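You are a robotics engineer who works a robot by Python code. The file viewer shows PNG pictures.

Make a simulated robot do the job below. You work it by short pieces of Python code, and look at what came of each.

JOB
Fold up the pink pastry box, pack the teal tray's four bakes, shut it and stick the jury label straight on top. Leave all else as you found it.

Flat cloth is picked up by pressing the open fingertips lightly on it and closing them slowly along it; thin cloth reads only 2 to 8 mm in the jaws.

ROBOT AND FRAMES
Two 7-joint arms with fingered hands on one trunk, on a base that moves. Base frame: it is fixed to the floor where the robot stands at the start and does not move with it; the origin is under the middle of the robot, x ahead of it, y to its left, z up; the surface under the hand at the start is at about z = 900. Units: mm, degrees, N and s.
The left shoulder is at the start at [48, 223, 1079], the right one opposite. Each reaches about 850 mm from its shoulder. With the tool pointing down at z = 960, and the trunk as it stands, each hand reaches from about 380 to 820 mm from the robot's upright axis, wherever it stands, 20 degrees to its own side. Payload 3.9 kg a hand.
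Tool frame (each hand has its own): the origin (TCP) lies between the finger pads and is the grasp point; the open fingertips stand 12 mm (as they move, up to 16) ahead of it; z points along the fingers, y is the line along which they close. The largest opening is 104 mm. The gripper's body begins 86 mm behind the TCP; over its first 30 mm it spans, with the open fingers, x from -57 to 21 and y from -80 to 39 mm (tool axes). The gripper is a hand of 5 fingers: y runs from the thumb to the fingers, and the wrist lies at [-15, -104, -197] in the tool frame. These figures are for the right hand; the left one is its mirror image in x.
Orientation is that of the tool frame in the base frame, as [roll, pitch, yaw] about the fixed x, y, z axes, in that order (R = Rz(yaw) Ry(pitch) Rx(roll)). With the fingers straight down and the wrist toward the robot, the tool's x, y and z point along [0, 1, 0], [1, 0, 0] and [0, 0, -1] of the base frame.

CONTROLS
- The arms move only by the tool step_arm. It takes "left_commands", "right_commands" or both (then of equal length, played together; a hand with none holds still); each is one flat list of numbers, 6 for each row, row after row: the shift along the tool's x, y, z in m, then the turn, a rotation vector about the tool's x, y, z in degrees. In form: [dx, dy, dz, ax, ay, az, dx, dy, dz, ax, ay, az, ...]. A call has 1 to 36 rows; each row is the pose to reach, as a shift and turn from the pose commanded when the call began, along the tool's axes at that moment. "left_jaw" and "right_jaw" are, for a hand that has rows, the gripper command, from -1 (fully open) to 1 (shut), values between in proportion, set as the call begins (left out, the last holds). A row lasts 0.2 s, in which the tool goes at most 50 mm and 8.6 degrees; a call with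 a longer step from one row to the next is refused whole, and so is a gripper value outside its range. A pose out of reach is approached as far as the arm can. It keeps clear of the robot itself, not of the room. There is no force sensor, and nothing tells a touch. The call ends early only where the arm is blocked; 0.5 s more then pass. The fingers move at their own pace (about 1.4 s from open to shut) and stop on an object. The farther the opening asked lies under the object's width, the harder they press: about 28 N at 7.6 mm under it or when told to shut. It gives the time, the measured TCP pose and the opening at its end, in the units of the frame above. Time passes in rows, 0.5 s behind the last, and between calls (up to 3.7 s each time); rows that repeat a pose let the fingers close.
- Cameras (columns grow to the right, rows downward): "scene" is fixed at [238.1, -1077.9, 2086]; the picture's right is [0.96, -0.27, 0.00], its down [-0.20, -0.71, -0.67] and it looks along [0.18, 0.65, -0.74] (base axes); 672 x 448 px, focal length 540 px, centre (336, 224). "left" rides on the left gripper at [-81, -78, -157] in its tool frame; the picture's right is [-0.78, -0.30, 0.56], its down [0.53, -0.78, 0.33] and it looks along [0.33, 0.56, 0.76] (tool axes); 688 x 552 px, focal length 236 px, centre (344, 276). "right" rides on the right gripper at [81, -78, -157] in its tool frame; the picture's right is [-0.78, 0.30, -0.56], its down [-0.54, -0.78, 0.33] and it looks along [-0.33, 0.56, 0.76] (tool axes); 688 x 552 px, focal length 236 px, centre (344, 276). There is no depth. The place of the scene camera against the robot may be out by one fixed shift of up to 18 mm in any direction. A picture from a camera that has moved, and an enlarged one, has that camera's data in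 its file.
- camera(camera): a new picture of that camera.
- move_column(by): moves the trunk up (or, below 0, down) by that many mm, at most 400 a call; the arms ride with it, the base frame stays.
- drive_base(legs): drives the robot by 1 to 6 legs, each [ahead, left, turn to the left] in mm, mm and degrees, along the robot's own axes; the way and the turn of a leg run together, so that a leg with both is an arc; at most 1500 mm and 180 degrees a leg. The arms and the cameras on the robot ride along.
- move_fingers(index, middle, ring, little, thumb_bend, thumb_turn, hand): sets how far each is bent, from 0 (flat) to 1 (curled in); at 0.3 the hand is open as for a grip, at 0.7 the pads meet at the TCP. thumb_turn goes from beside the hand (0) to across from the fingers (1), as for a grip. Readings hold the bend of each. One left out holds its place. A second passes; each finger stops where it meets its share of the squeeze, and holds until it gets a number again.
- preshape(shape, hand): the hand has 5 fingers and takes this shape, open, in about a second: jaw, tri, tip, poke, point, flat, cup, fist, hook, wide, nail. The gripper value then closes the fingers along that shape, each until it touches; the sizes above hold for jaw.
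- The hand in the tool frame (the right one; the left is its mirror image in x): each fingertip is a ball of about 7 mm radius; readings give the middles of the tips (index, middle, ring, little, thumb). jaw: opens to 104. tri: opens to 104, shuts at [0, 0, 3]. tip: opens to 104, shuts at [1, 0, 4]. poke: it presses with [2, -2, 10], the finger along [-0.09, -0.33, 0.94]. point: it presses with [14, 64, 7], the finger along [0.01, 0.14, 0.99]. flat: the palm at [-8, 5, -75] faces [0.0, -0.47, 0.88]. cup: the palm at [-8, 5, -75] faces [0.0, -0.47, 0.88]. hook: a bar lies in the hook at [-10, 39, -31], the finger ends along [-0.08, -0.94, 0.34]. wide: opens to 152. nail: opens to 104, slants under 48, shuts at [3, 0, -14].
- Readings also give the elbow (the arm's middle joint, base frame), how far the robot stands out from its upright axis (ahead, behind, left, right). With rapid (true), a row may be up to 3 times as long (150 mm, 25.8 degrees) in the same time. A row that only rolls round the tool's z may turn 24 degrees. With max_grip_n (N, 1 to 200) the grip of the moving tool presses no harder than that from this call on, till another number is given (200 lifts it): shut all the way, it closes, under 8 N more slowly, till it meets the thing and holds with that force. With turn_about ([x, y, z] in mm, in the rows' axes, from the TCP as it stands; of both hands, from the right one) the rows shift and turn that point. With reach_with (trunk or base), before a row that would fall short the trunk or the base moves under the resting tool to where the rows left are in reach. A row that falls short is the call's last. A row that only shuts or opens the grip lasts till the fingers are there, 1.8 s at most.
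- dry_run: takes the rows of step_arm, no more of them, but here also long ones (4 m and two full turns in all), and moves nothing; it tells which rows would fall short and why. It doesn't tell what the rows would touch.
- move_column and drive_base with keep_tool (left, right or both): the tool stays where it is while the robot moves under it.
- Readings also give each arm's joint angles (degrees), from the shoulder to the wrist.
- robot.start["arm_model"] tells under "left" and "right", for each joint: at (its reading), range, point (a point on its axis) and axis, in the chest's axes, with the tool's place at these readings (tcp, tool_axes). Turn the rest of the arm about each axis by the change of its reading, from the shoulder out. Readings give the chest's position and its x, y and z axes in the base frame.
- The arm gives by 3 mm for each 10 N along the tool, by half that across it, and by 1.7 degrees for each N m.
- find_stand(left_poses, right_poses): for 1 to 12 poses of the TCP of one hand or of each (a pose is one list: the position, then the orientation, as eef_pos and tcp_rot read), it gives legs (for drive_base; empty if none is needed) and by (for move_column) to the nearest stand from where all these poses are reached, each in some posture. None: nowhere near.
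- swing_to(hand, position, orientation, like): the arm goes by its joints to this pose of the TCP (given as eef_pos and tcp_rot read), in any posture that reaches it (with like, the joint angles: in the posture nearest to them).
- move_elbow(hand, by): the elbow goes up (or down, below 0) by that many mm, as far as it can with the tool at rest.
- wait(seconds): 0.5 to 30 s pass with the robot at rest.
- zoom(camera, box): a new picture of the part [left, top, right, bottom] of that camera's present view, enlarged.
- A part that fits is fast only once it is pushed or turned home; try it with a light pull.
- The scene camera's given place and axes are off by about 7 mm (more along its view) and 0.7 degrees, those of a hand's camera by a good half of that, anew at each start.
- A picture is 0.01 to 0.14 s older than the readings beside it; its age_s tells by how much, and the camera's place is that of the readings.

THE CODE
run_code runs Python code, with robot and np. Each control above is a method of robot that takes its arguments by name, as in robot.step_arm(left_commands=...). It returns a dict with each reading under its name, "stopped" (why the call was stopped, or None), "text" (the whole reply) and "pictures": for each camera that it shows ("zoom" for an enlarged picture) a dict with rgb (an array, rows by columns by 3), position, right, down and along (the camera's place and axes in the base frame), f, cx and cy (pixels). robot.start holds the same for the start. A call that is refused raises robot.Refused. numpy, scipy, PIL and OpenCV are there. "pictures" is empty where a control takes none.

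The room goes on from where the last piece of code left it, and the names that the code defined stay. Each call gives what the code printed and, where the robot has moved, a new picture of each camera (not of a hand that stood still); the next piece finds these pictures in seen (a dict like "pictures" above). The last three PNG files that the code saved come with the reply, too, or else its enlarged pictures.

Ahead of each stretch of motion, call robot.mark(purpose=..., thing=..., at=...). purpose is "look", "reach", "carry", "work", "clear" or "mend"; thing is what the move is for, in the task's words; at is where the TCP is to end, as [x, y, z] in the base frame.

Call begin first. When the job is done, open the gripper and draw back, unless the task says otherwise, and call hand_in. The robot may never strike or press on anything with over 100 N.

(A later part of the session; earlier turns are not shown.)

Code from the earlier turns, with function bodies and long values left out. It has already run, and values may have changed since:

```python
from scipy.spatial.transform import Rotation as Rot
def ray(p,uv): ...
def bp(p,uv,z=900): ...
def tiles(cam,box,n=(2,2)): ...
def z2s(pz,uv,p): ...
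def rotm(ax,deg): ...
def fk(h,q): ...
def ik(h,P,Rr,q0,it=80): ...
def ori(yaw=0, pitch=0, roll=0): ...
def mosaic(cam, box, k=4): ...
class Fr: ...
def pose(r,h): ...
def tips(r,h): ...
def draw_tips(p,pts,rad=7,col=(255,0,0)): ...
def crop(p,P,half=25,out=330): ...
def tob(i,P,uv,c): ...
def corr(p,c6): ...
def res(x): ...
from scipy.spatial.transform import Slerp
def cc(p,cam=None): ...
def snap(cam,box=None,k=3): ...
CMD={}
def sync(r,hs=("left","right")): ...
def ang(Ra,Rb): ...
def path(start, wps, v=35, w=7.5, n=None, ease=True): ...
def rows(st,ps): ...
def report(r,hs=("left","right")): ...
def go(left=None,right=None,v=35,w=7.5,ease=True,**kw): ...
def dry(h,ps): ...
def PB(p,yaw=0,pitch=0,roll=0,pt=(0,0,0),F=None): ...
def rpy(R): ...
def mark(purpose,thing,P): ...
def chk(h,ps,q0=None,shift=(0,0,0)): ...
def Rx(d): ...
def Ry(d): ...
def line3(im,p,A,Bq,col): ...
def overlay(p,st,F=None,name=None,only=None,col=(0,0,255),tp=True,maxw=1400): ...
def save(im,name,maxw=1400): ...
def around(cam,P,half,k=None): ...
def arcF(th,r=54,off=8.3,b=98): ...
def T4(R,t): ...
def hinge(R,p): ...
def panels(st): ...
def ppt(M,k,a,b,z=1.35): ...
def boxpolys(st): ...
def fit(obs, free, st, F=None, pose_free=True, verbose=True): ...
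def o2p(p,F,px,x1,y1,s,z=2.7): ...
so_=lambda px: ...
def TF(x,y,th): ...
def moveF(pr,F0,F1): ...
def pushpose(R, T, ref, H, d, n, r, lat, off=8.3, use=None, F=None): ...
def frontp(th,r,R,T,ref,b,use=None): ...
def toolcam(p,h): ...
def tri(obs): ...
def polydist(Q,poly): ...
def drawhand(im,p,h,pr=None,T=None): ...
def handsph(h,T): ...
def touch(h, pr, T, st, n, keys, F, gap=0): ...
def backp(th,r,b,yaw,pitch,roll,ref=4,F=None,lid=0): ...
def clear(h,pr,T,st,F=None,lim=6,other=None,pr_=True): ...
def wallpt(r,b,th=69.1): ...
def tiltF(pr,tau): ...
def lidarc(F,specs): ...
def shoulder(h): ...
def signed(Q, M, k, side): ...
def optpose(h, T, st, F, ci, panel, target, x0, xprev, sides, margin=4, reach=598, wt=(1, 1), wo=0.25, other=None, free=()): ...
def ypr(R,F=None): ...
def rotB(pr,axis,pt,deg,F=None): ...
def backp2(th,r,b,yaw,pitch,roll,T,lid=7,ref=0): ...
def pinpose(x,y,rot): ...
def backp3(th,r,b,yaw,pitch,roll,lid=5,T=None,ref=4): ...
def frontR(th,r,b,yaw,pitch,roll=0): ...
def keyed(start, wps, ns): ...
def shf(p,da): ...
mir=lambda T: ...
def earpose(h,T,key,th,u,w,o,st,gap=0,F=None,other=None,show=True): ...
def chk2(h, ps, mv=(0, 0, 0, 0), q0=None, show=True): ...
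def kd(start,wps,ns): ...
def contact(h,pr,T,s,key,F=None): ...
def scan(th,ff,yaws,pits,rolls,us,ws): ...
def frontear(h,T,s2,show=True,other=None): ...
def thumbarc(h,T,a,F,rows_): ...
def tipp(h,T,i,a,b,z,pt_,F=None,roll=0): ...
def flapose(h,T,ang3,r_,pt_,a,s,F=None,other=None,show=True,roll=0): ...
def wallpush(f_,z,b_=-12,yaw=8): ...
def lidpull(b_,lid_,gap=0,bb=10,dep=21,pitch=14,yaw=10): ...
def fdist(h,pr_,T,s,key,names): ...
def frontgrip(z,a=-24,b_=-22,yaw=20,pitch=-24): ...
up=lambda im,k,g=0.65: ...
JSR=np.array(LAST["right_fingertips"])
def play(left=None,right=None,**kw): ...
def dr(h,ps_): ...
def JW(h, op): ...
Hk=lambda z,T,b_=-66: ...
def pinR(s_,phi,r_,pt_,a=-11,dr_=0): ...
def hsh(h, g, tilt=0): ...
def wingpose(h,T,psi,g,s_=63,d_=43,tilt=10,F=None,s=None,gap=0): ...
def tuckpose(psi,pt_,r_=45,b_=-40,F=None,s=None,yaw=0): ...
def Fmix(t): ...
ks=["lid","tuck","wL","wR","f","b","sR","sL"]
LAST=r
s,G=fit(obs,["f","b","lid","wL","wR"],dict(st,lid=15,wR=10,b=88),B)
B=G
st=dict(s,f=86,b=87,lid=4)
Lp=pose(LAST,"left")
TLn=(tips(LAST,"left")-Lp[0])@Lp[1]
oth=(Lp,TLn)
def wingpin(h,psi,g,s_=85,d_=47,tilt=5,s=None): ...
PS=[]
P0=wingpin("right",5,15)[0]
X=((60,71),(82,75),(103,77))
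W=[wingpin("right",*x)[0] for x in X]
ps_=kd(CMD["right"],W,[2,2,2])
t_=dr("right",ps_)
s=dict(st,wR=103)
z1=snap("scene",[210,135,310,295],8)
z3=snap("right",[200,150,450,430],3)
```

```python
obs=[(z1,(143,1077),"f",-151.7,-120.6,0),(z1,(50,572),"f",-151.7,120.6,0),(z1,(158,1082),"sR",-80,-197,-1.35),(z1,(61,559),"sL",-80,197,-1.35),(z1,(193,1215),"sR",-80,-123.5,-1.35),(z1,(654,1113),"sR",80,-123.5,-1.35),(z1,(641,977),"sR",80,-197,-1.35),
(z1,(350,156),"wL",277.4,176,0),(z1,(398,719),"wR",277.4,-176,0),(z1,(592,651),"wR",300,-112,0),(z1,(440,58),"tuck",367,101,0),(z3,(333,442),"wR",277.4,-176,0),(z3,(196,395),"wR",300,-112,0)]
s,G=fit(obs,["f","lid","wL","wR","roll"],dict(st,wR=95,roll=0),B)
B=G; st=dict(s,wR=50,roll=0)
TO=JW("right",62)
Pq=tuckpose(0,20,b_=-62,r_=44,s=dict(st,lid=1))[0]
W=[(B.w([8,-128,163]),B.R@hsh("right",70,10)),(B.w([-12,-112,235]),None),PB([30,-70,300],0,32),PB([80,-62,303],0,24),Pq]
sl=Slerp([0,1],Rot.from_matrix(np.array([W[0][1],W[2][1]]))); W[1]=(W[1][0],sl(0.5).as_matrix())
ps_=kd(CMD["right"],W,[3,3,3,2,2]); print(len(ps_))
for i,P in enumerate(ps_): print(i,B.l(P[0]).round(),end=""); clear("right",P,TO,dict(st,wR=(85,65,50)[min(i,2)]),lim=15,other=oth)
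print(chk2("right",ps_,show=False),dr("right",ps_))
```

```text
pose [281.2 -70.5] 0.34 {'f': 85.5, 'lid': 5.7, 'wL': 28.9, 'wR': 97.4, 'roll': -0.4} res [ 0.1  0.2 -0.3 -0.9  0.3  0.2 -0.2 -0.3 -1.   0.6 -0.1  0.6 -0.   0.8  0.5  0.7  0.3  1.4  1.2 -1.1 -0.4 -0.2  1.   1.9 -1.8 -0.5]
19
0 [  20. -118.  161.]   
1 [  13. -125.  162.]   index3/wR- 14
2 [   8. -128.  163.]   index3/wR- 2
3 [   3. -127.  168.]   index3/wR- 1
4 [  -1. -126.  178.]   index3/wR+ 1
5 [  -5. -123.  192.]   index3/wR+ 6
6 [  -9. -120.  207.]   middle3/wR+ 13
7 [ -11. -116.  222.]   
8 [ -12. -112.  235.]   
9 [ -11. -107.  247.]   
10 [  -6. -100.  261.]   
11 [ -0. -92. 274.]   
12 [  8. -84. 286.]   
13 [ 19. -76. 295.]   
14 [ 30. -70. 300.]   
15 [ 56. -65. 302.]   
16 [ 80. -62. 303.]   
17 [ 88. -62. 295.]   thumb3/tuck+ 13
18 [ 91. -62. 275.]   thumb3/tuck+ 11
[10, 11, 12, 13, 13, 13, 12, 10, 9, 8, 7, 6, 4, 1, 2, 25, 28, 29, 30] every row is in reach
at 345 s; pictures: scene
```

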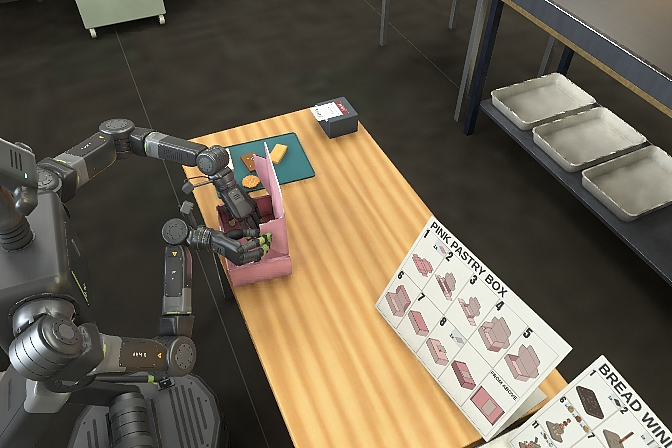

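```python
st["lid"]=3
Pq=tuckpose(0,20,b_=-62,r_=44,s=st)[0]
for name,mid,end in (("a",[-5,-165,205],PB([60,-175,282],25,28)),("b",[0,-175,200],PB([70,-170,280],20,22)),("c",[-5,-170,200],PB([72,-160,280],12,22))):
    W=[(B.w([4,-132,163]),B.R@hsh("right",68,10)),(B.w(mid),None),end,(Pq[0]+B.R@np.array([-2,-45,2]),B.R@ori(4,20)),Pq]
    sl=Slerp([0,1],Rot.from_matrix(np.array([W[0][1],W[2][1]]))); W[1]=(W[1][0],sl(0.4).as_matrix())
    ps_=kd(CMD["right"],W,[3,3,3,2,2]); print(name,len(ps_),chk2("right",ps_,show=False))
    if name=="b": keep=ps_
ps_=keep
for i,P in enumerate(ps_): print(i,B.l(P[0]).round(),end=""); clear("right",P,TO,dict(st,wR=(85,65,50)[min(i,2)]),lim=15,other=oth)
print(dr("right",ps_))
```

```text
a 21 [10, 12, 13, 16, 18, 14, 11, 8, 7, 8, 9, 12, 16, 20, 25, 29, 33, 35, 31, 30, 29]
b 20 [10, 11, 13, 16, 17, 13, 10, 8, 8, 9, 12, 16, 20, 26, 31, 36, 36, 31, 30, 29]
c 20 [10, 11, 13, 15, 17, 14, 11, 9, 9, 11, 12, 9, 22, 27, 33, 36, 33, 31, 30, 29]
0 [  17. -116.  161.]   
1 [   8. -124.  162.]   index3/wR- 11
2 [   4. -132.  163.]   index3/wR- 9
3 [   3. -142.  166.]   index3/wR- 14
4 [   2. -153.  173.]   
5 [   1. -164.  182.]   
6 [   0. -172.  191.]   
7 [   0. -175.  200.]   
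8 [   2. -175.  210.]   
9 [   8. -175.  222.]   
10 [  17. -175.  235.]   
11 [  28. -174.  248.]   
12 [  40. -173.  261.]   
13 [  52. -173.  271.]   
14 [  62. -171.  277.]   
15 [  70. -170.  280.]   
16 [  77. -145.  279.]   
17 [  82. -107.  278.]   
18 [ 83. -82. 277.]   
19 [ 84. -62. 276.]   
every row is in reach
at 345 s; pictures: scene
```

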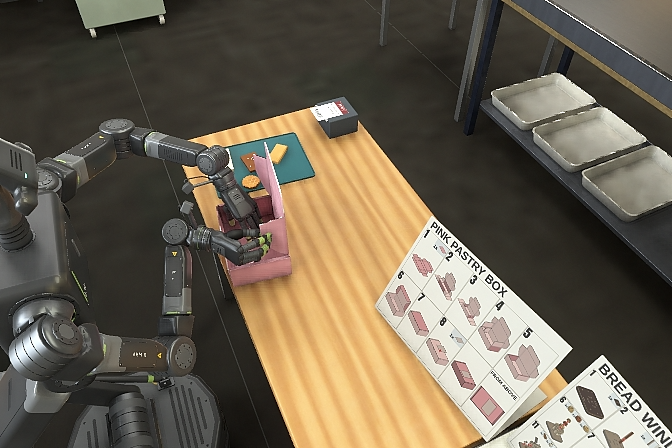

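```python
mark("reach","tuck flap of the lid",Pq[0])
r=play(right=ps_[:16],right_jaw=-0.2,max_grip_n=200)
z1=snap("scene",[210,135,330,295],7); z3=snap("right",[150,150,450,500],3)
save(overlay(z1,st,only=ks),"a.png"); save(overlay(z3,st,only=ks),"c.png")
```

```text
t 349.1 stopped None
left B: [-30.8  58.7  14.8] err [ 0.3 -1.6 10.3] rot err [-0.1 -0.5  0.3] w 70.3 bend [0.43, 0.43, 0.42, 0.42, 0.43, 0.99] q [ 69  53 -72 100  93 -58 -29]
right B: [  71.6 -170.7  281.1] err [ 1.6 -0.7  1.1] rot err [0.2 0.5 0.3] w 61.5 bend [0.46, 0.46, 0.46, 0.46, 0.46, 1.0] q [ 78  24 -44 108  38 -94  43]
at 349 s; pictures: scene, right, a.png, c.png
```

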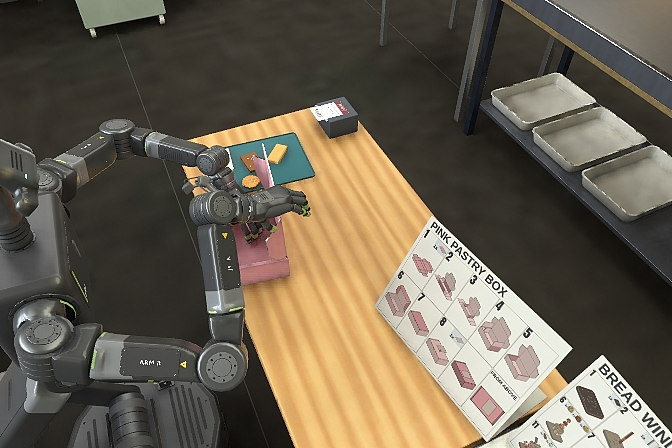

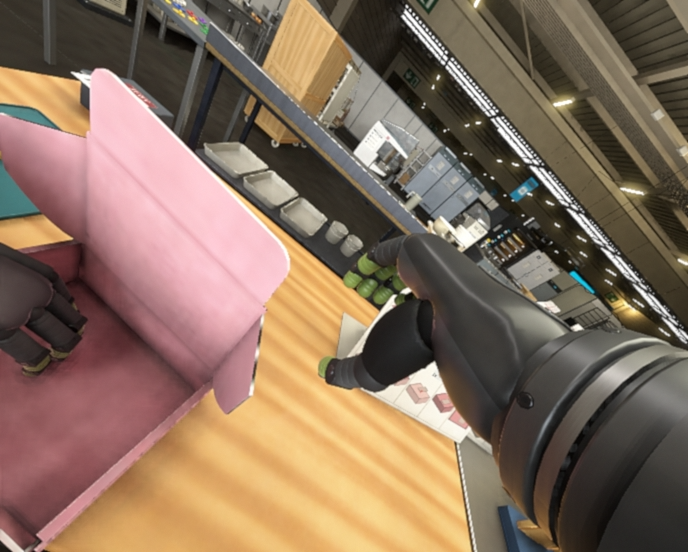

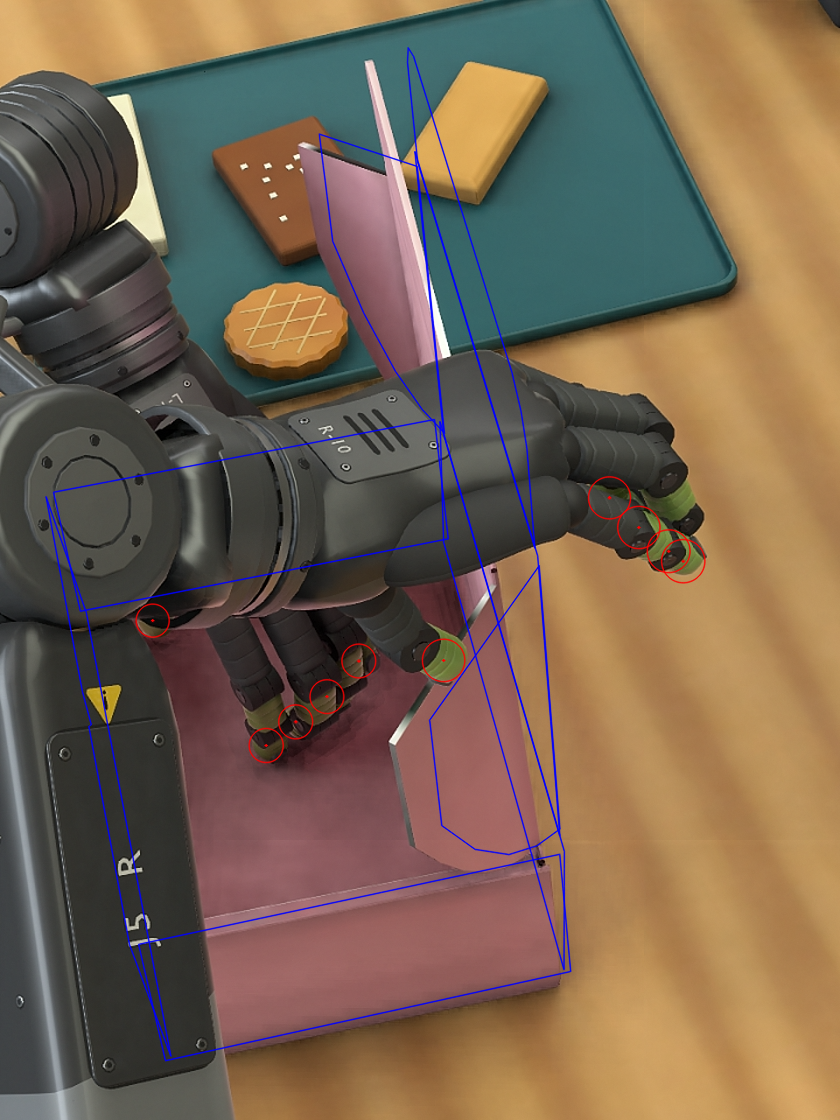

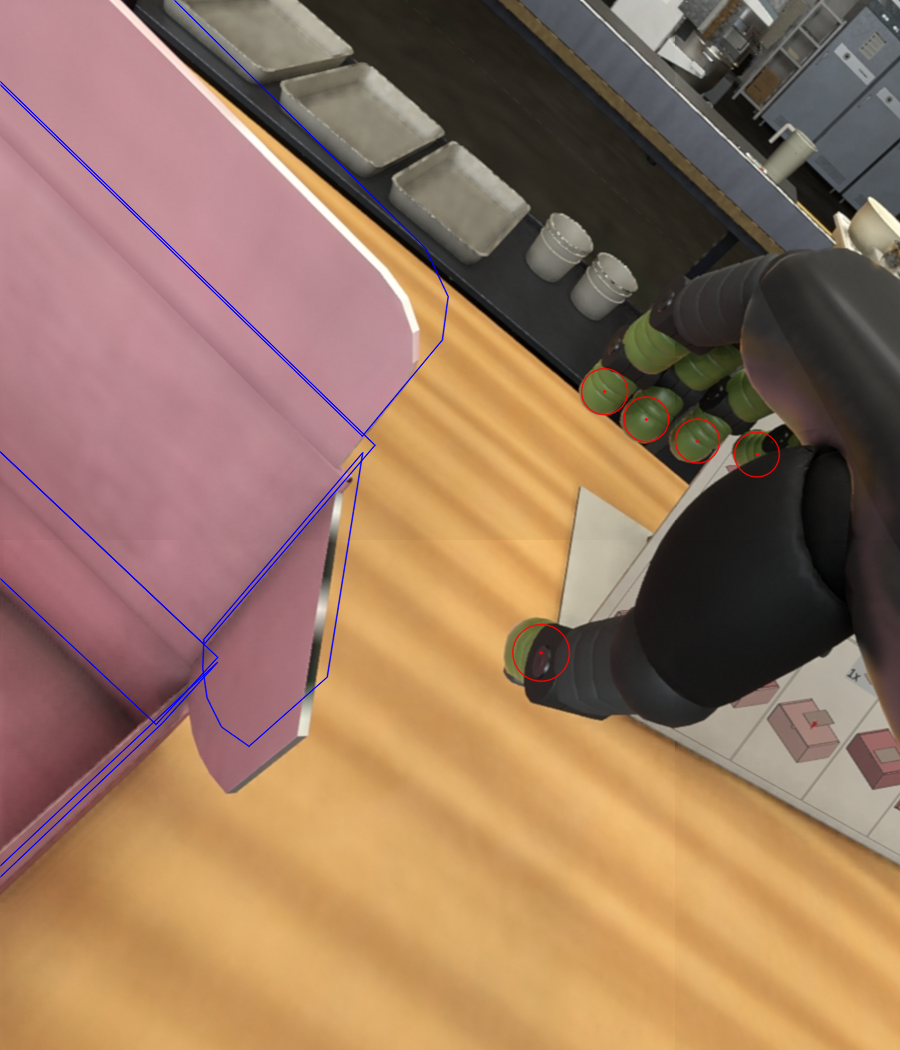

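```python
pr=snap("right"); pl=snap("left")
obs=[(z1,(559,988),"sR",80,-123.5,-1.35),(z1,(550,866),"sR",80,-197,-1.35),(z1,(303,145),"wL",277.4,176,0),(z1,(393,743),"wR",277.4,-176,0),(z1,(491,588),"wR",300,-112,0),(z1,(370,62),"tuck",367,101,0),(z1,(413,846),"wR",219.7,-176,0),
(z3,(304,737),"wR",277.4,-176,0),(z3,(340,494),"wR",300,-112,0),(z3,(232,793),"wR",219.7,-176,0),(z3,(416,333),"tuck",355,-107.5,0),(z3,(405,298),"tuck",367,-101,0),(pr,(79,278),"base",77.6,115.3,1.35),(pr,(0,507.5),"f",-151.7,-120.6,0)][:-1]
s,G=fit(obs,["lid","wL","wR"],dict(st,b=86.5),B)
save(up(overlay(pr,s,G,only=ks),2),"a.png"); save(up(overlay(pl,s,G,only=ks),2),"b.png")
```

```text
pose [277.1 -70.6] -1.14 {'lid': 6.9, 'wL': 29.4, 'wR': 47.5} res [-1.5 -1.2 -2.5  0.7 -0.5 -0.7  0.2 -0.1  1.8 -2.4  0.3 -1.4  1.6 -0.2 -1.3 -2.  -0.7 -2.9 -0.3 -2.8 -1.6  9.9  2.3  6.8 -0.5 -1.7]
at 349 s; pictures: a.png, b.png
```

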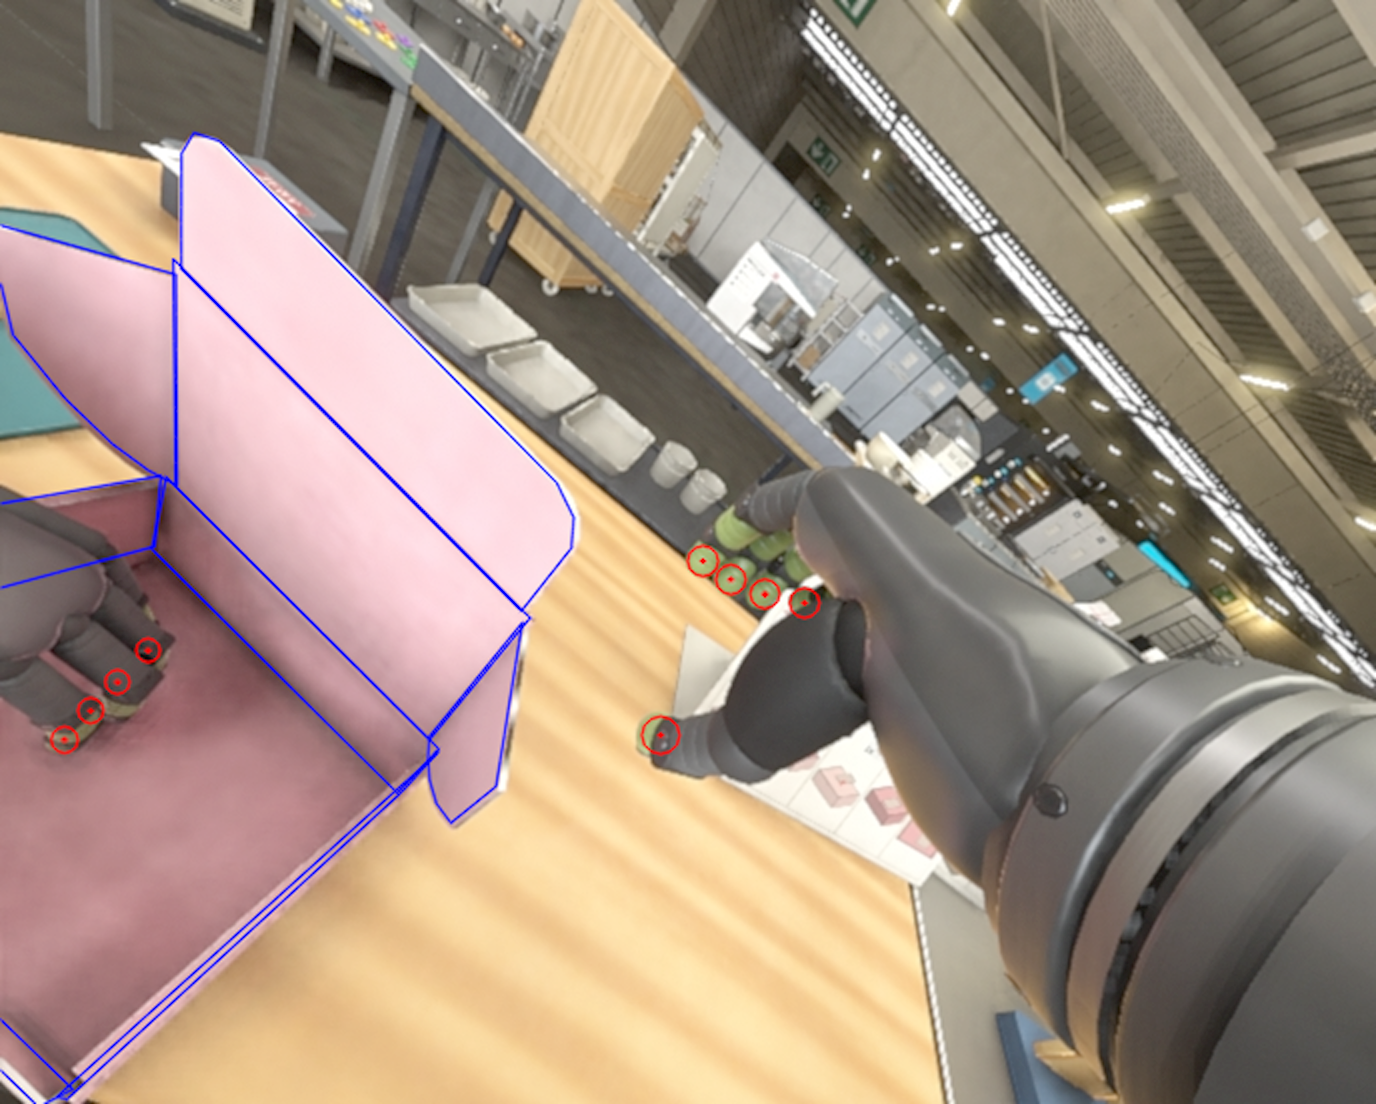

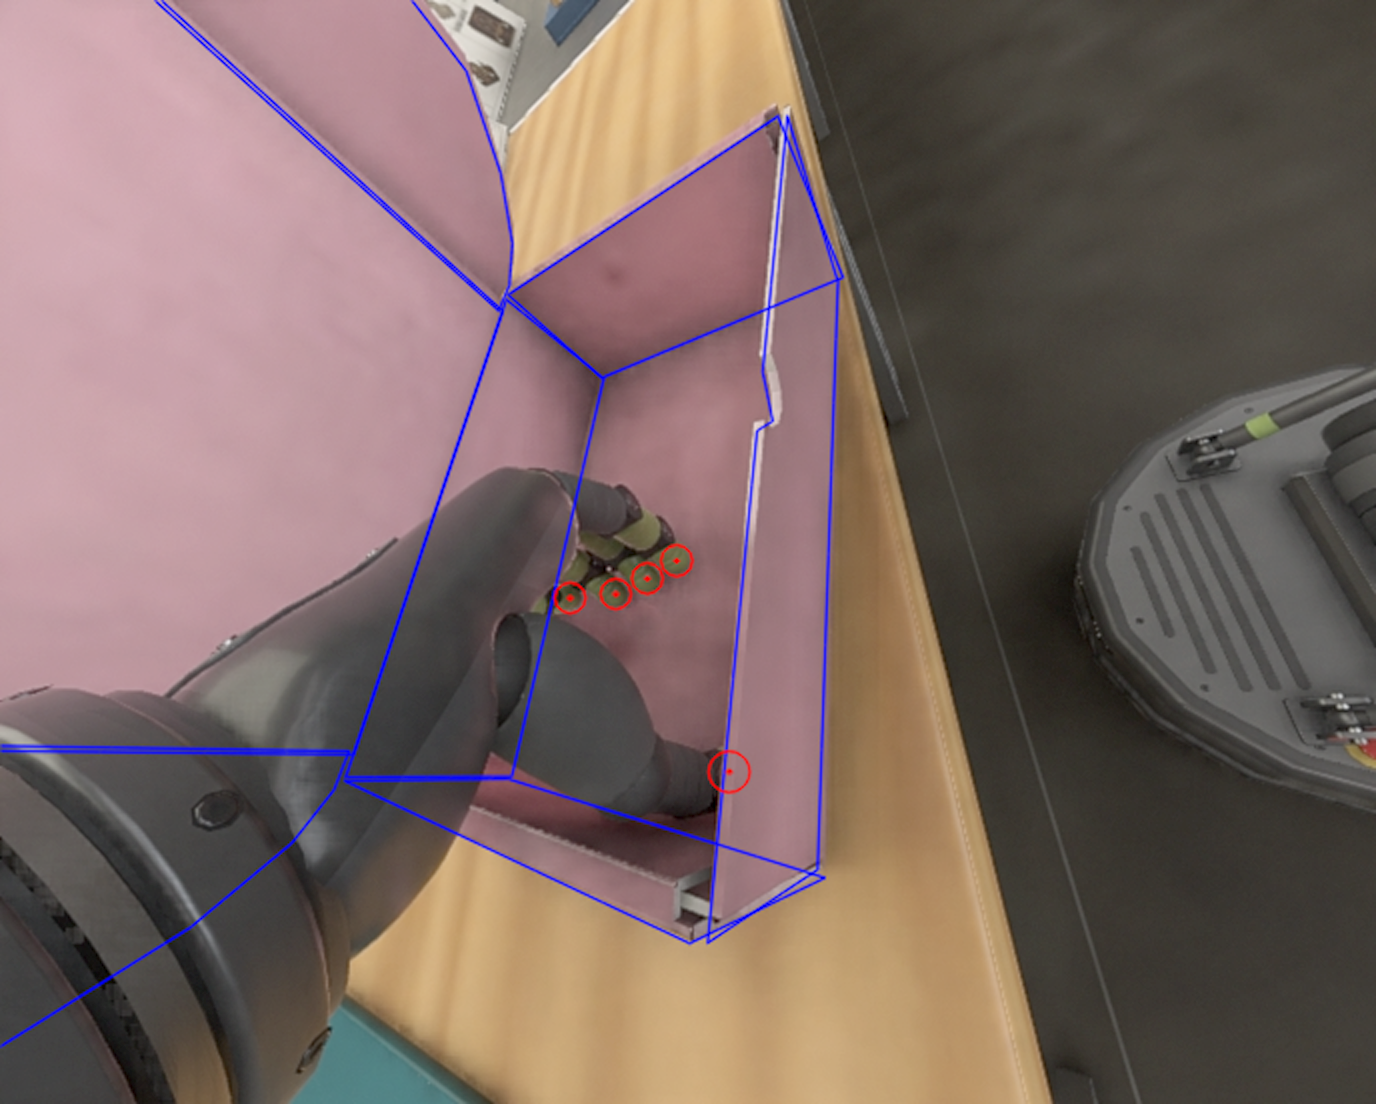

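```python
B=Fr(277.1,-72.5,-1.1); st=dict(s)
Lp=pose(LAST,"left"); TLn=(tips(LAST,"left")-Lp[0])@Lp[1]; oth=(Lp,TLn)
X=((0,20,6.5),(12,44,3),(36,61,1),(60,71,0),(82,76,-.5),(102,78,-1))
TP=[]
for psi,pt_,l_ in X:
    P,s_=tuckpose(psi,pt_,b_=-58,r_=45,s=dict(st,lid=l_,b=86)); TP.append(P); print(psi,B.l(P[0]).round(),end=""); clear("right",P,JSR,s_,lim=20,other=oth)
ap=kd(CMD["right"],[(TP[0][0]+B.R@np.array([0,-50,2]),B.R@ori(5,20)),TP[0]],[2,2])
for P in ap: clear("right",P,TO,st,lim=20,other=oth)
fold=kd(TP[0],TP[1:],[3,3,2,2,2])
print(chk2("right",ap+fold,show=False),dr("right",ap+fold))
```

```text
0 [ 74. -58. 276.]   little3/tuck- -0
12 [ 75. -58. 275.]   little3/tuck- -4
36 [ 64. -58. 267.]   little3/tuck- -3
60 [ 54. -58. 254.]   little3/tuck- 0; cam/other cam 35
82 [ 48. -58. 238.]   thumb3/tuck+ 1; cam/other cam 20
102 [ 49. -58. 223.]   thumb3/tuck+ 0; cam/other cam 19
   
   
   
   
[34, 30, 29, 28, 25, 22, 17, 12, 19, 18, 19, 20, 21, 22, 22, 23] every row is in reach
at 349 s; pictures: scene
```

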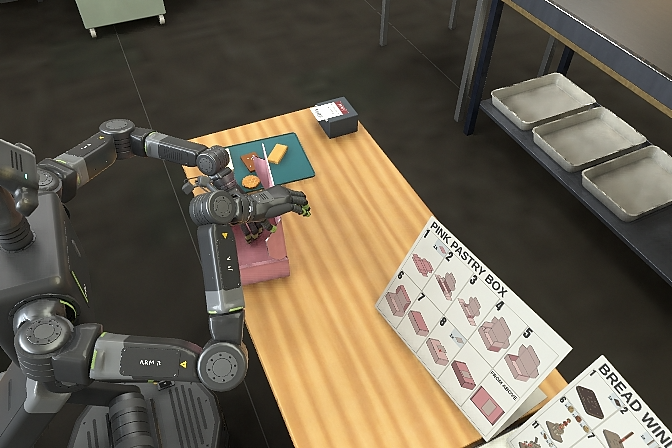

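```python
mark("reach","tuck flap of the lid",TP[0][0])
r=play(right=ap,right_jaw=0.1)
r=play(right=[TP[0]]*2,right_jaw=1)
mark("work","tuck flap of the lid",TP[-1][0])
n1=len(kd(TP[0],TP[1:3],[3,3]))
r=play(right=fold[:n1])
s=dict(st,tuck=38,lid=1,b=86)
z1=snap("scene",[210,135,330,295],7); pr=snap("right")
save(overlay(z1,s,only=ks),"a.png"); save(up(overlay(pr,s,only=ks),2),"c.png")
```

```text
t 350.6 stopped None
left B: [-28.   60.   14.9] err [ 0.6 -1.6 10.4] rot err [-0.2 -0.3  0.2] w 70.0 bend [0.43, 0.43, 0.42, 0.42, 0.43, 0.99] q [ 69  52 -72 100  93 -58 -29]
right B: [ 74.5 -58.5 277.2] err [ 0.5 -0.5  0.8] rot err [0.2 0.2 0.1] w 46.7 bend [0.52, 0.52, 0.52, 0.52, 0.52, 1.0] q [  94    4  -66   88   32 -105   71]
t 353.7 stopped None
left B: [-28.   60.1  15. ] err [ 0.6 -1.5 10.5] rot err [-0.3 -0.4  0.3] w 70.1 bend [0.43, 0.43, 0.42, 0.42, 0.43, 0.99] q [ 69  52 -72 100  93 -58 -29]
right B: [ 75.3 -56.  276.8] err [1.3 2.  0.4] rot err [-0.1  0.5  0.6] w 0.1 bend [0.71, 0.71, 0.7, 0.7, 0.69, 1.0] q [  94    4  -66   88   32 -105   70]
t 355.3 stopped None
left B: [-26.5  61.5  14.9] err [ 2.1 -0.1 10.4] rot err [ 0.1 -0.6  0.4] w 70.4 bend [0.42, 0.43, 0.42, 0.42, 0.43, 0.99] q [ 69  52 -72 100  93 -58 -29]
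right B: [ 63.4 -59.2 267.8] err [-0.7 -1.2  0.5] rot err [-0.4  0.7  1.1] w 0.1 bend [0.71, 0.71, 0.7, 0.7, 0.69, 1.0] q [  93    8  -92  107   -7 -106   90]
at 355 s; pictures: scene, right, a.png, c.png
```

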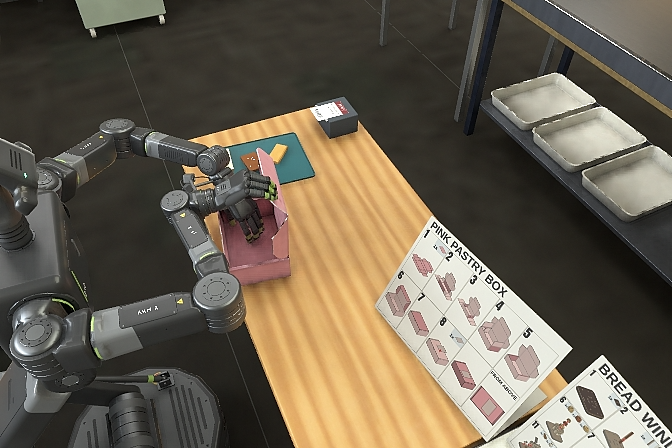

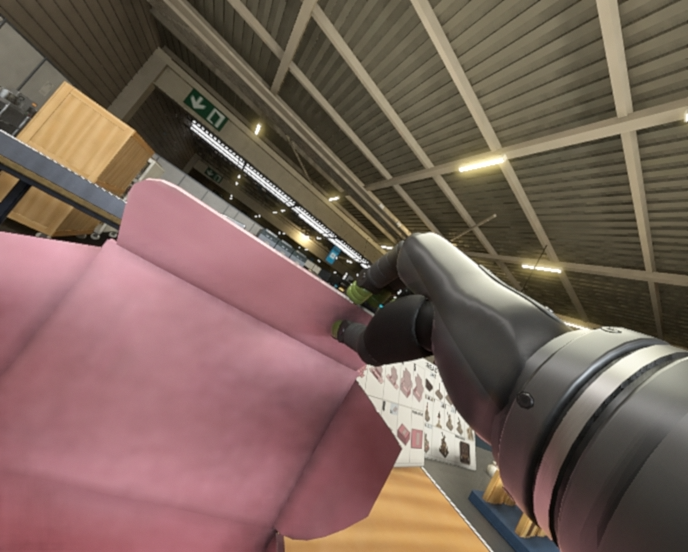

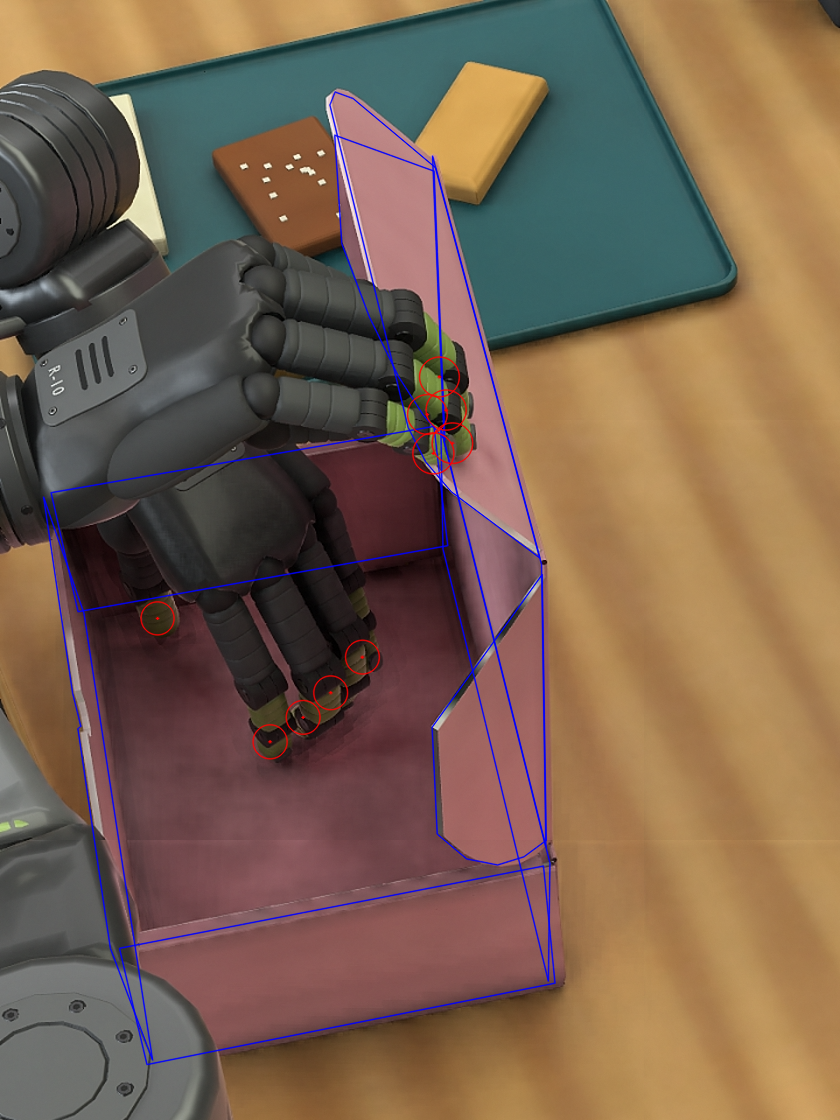

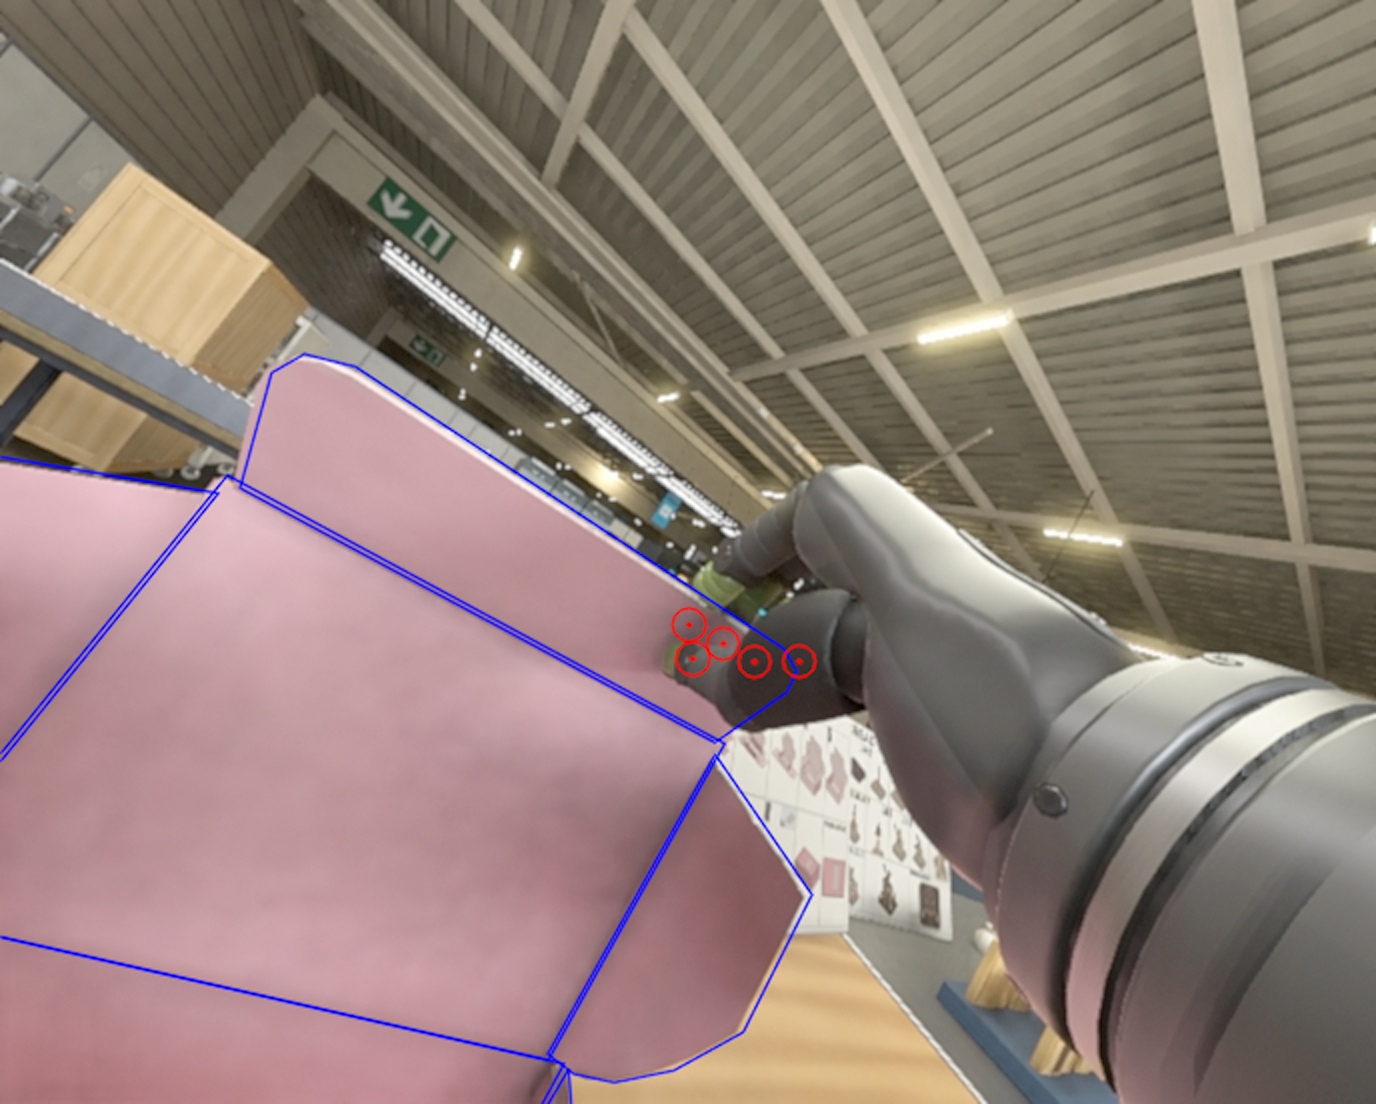

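```python
Pe=tuckpose(106,80,b_=-59,r_=45,s=dict(st,lid=-1,b=86))[0]
ps_=kd(CMD["right"],[TP[3],TP[4],Pe],[2,2,2]); clear("right",Pe,JSR,dict(st,lid=-1,b=86,tuck=106),lim=20,other=oth)
mark("work","tuck flap of the lid",Pe[0])
r=play(right=ps_,max_grip_n=16)
s=dict(st,tuck=106,lid=-1,b=86)
z1=snap("scene",[210,135,330,295],7); pr=snap("right")
save(overlay(z1,s,only=ks),"a.png"); save(up(overlay(pr,s,only=ks),2),"c.png")
```

```text
thumb3/tuck+ 0; cam/other cam 22
t 356.8 stopped None
left B: [-27.   61.8  15. ] err [ 1.6  0.2 10.5] rot err [ 0.1 -0.5  0.5] w 70.0 bend [0.42, 0.42, 0.42, 0.42, 0.43, 1.0] q [ 69  52 -72 100  93 -58 -29]
right B: [ 47.7 -58.1 226.2] err [-1.7  0.9  6.8] rot err [-0.1 -0.5  0.4] w 0.1 bend [0.7, 0.71, 0.71, 0.71, 0.69, 1.0] q [  82    7 -104  102  -38 -110   94]
at 357 s; pictures: scene, right, a.png, c.png
```

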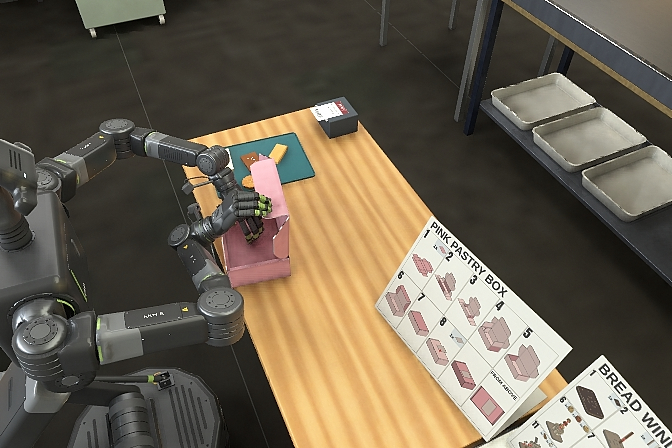

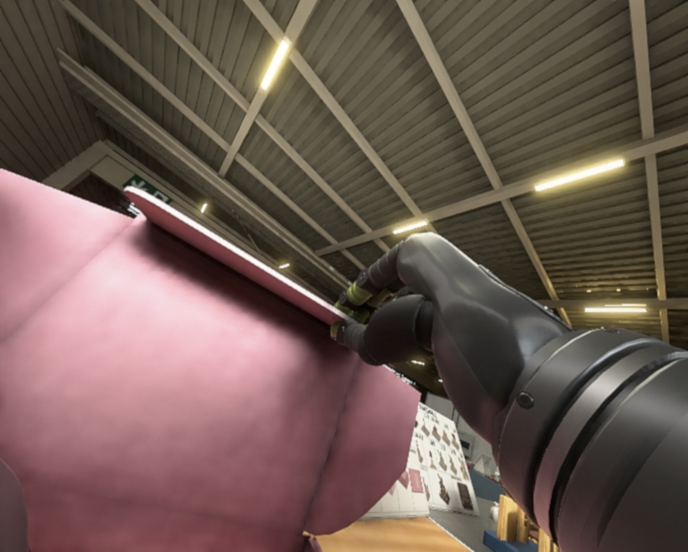

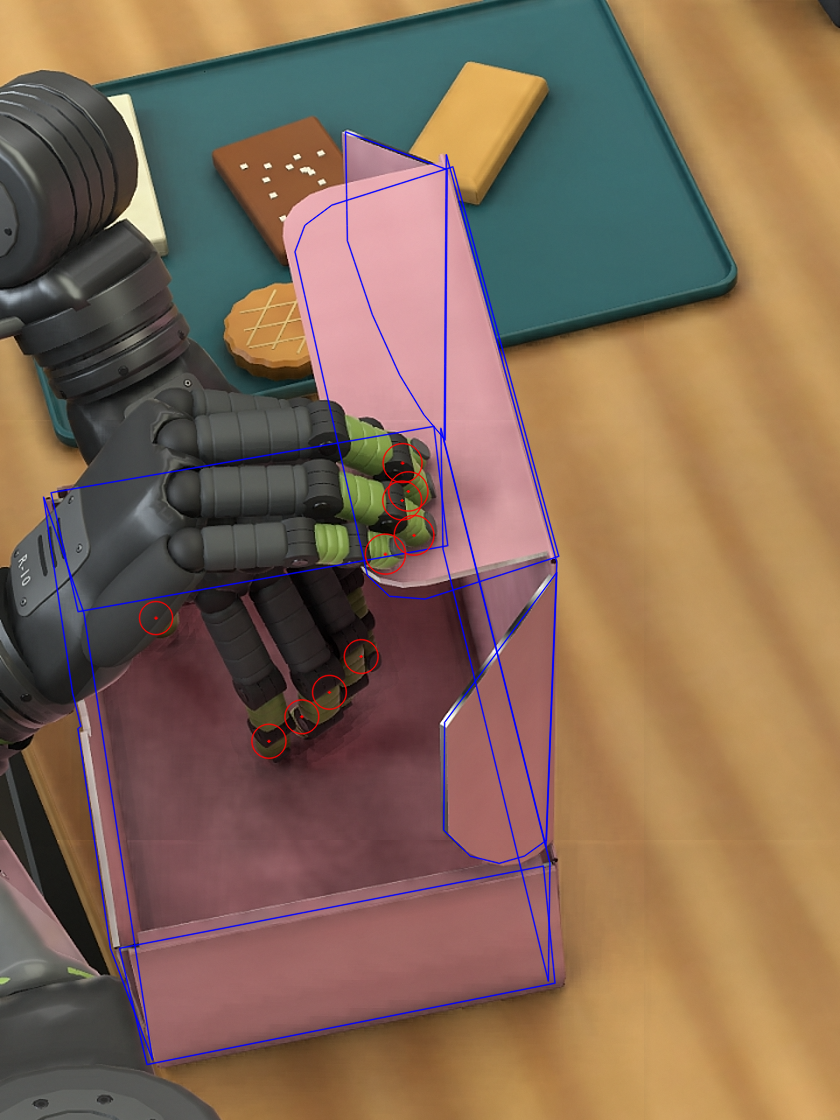

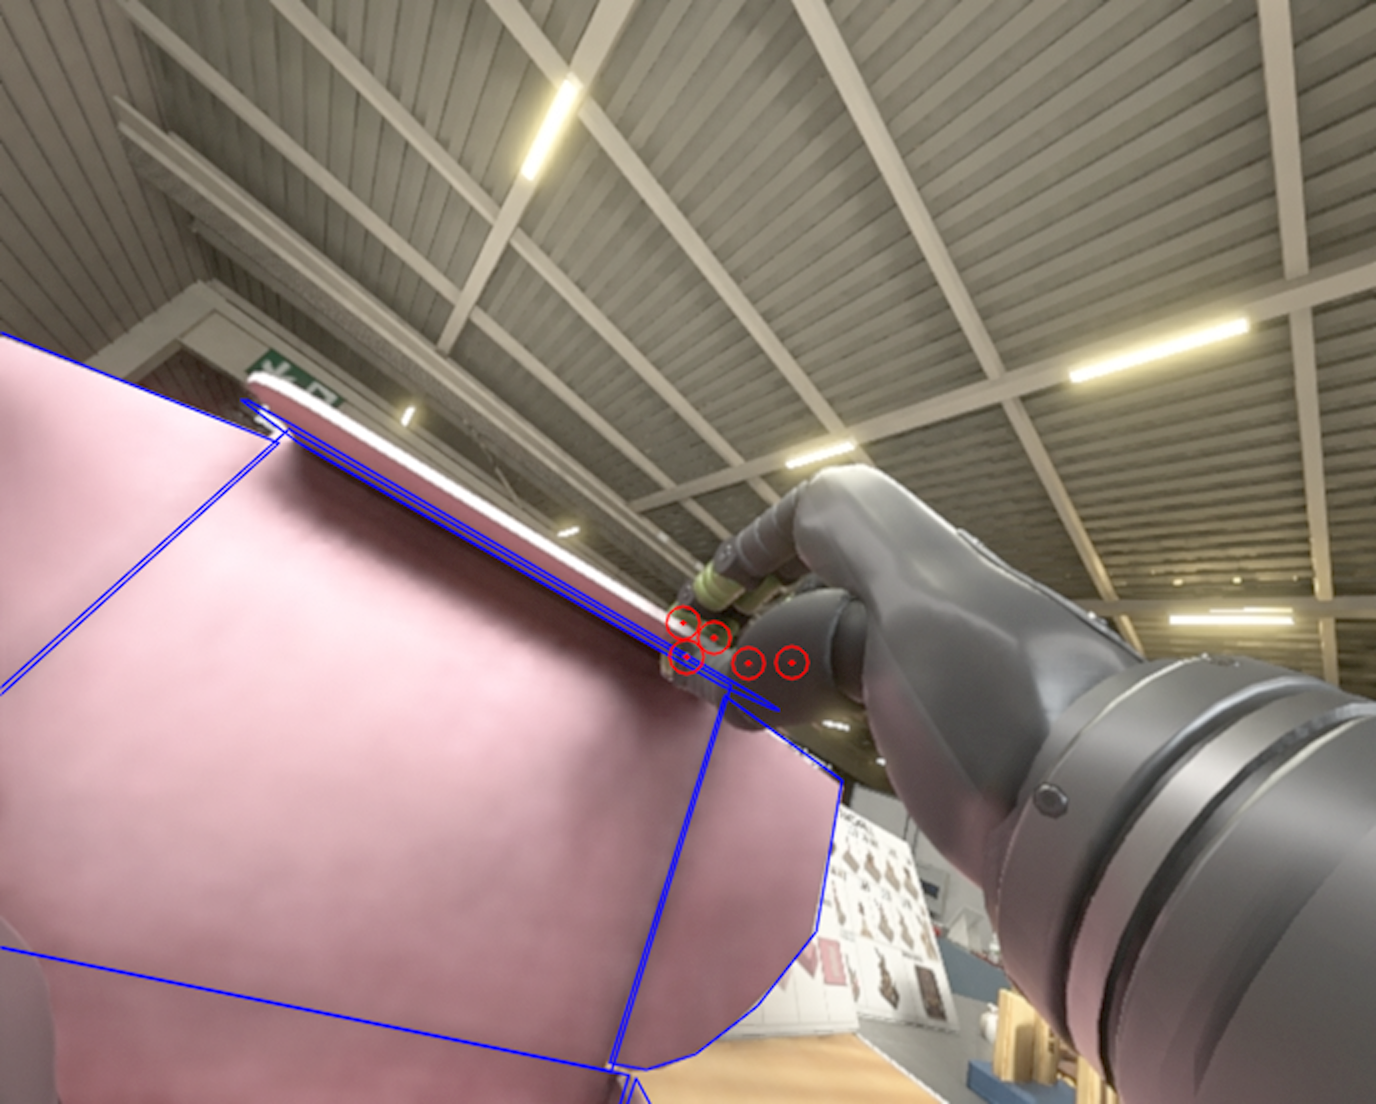

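```python
print("\n".join(l for l in r["text"].split("\n") if not l.startswith(("left_","right_"))))
obs=[(z1,(286,232),"tuck",373,88,0),(z1,(315,189),"tuck",355,107.5,0),(z1,(412,585),"tuck",355,-107.5,0),(z1,(552,553),"tuck",305.7,-107.5,0),(z1,(443,723),"wR",277.4,-176,0),(z1,(347,132),"wL",277.4,176,0),(z1,(562,985),"sR",80,-123.5,-1.35),(z1,(116,946),"f",-151.7,-120.6,0),(z1,(84,731),"f",-151.7,-9.5,0)]
s,G=fit(obs,["lid","tuck","wR","wL"],dict(st,tuck=97,lid=-1,b=86),B)
z4=snap("scene",[160,160,240,260],8); save(up(z4["rgb"],1.2),"a.png"); pl=snap("left"); save(up(pl["rgb"],2),"b.png")
print(dr("right",[CMD["right"]]))
```

```text
t: 356.8
right joints allow a turn about the tool's z of: [70.0, -150.0]
trunk travel left (down, up): [-299.0, 93.0]
robot x, y, heading: [-197.4, -236.8, 7.2]
stands out: [547.0, 368.0, 547.0, 301.0]
chest position: [-217.0, -238.6, 1185.0]
chest axes: [[0.9917, 0.1246, -0.0321], [-0.1247, 0.9922, -0.0015], [0.0317, 0.0055, 0.9995]]
pose [280.  -72.3] -0.92 {'lid': 1.0, 'tuck': 96.3, 'wR': 48.6, 'wL': 28.0} res [-1.8  0.1  1.8  0.3  0.7 -0.4 -0.1  0.  -0.3  0.6 -0.3 -0.6  0.9  0.3 -0.1  0.6 -0.8 -1.2]
every row is in reach
at 357 s; pictures: scene, a.png, b.png
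```

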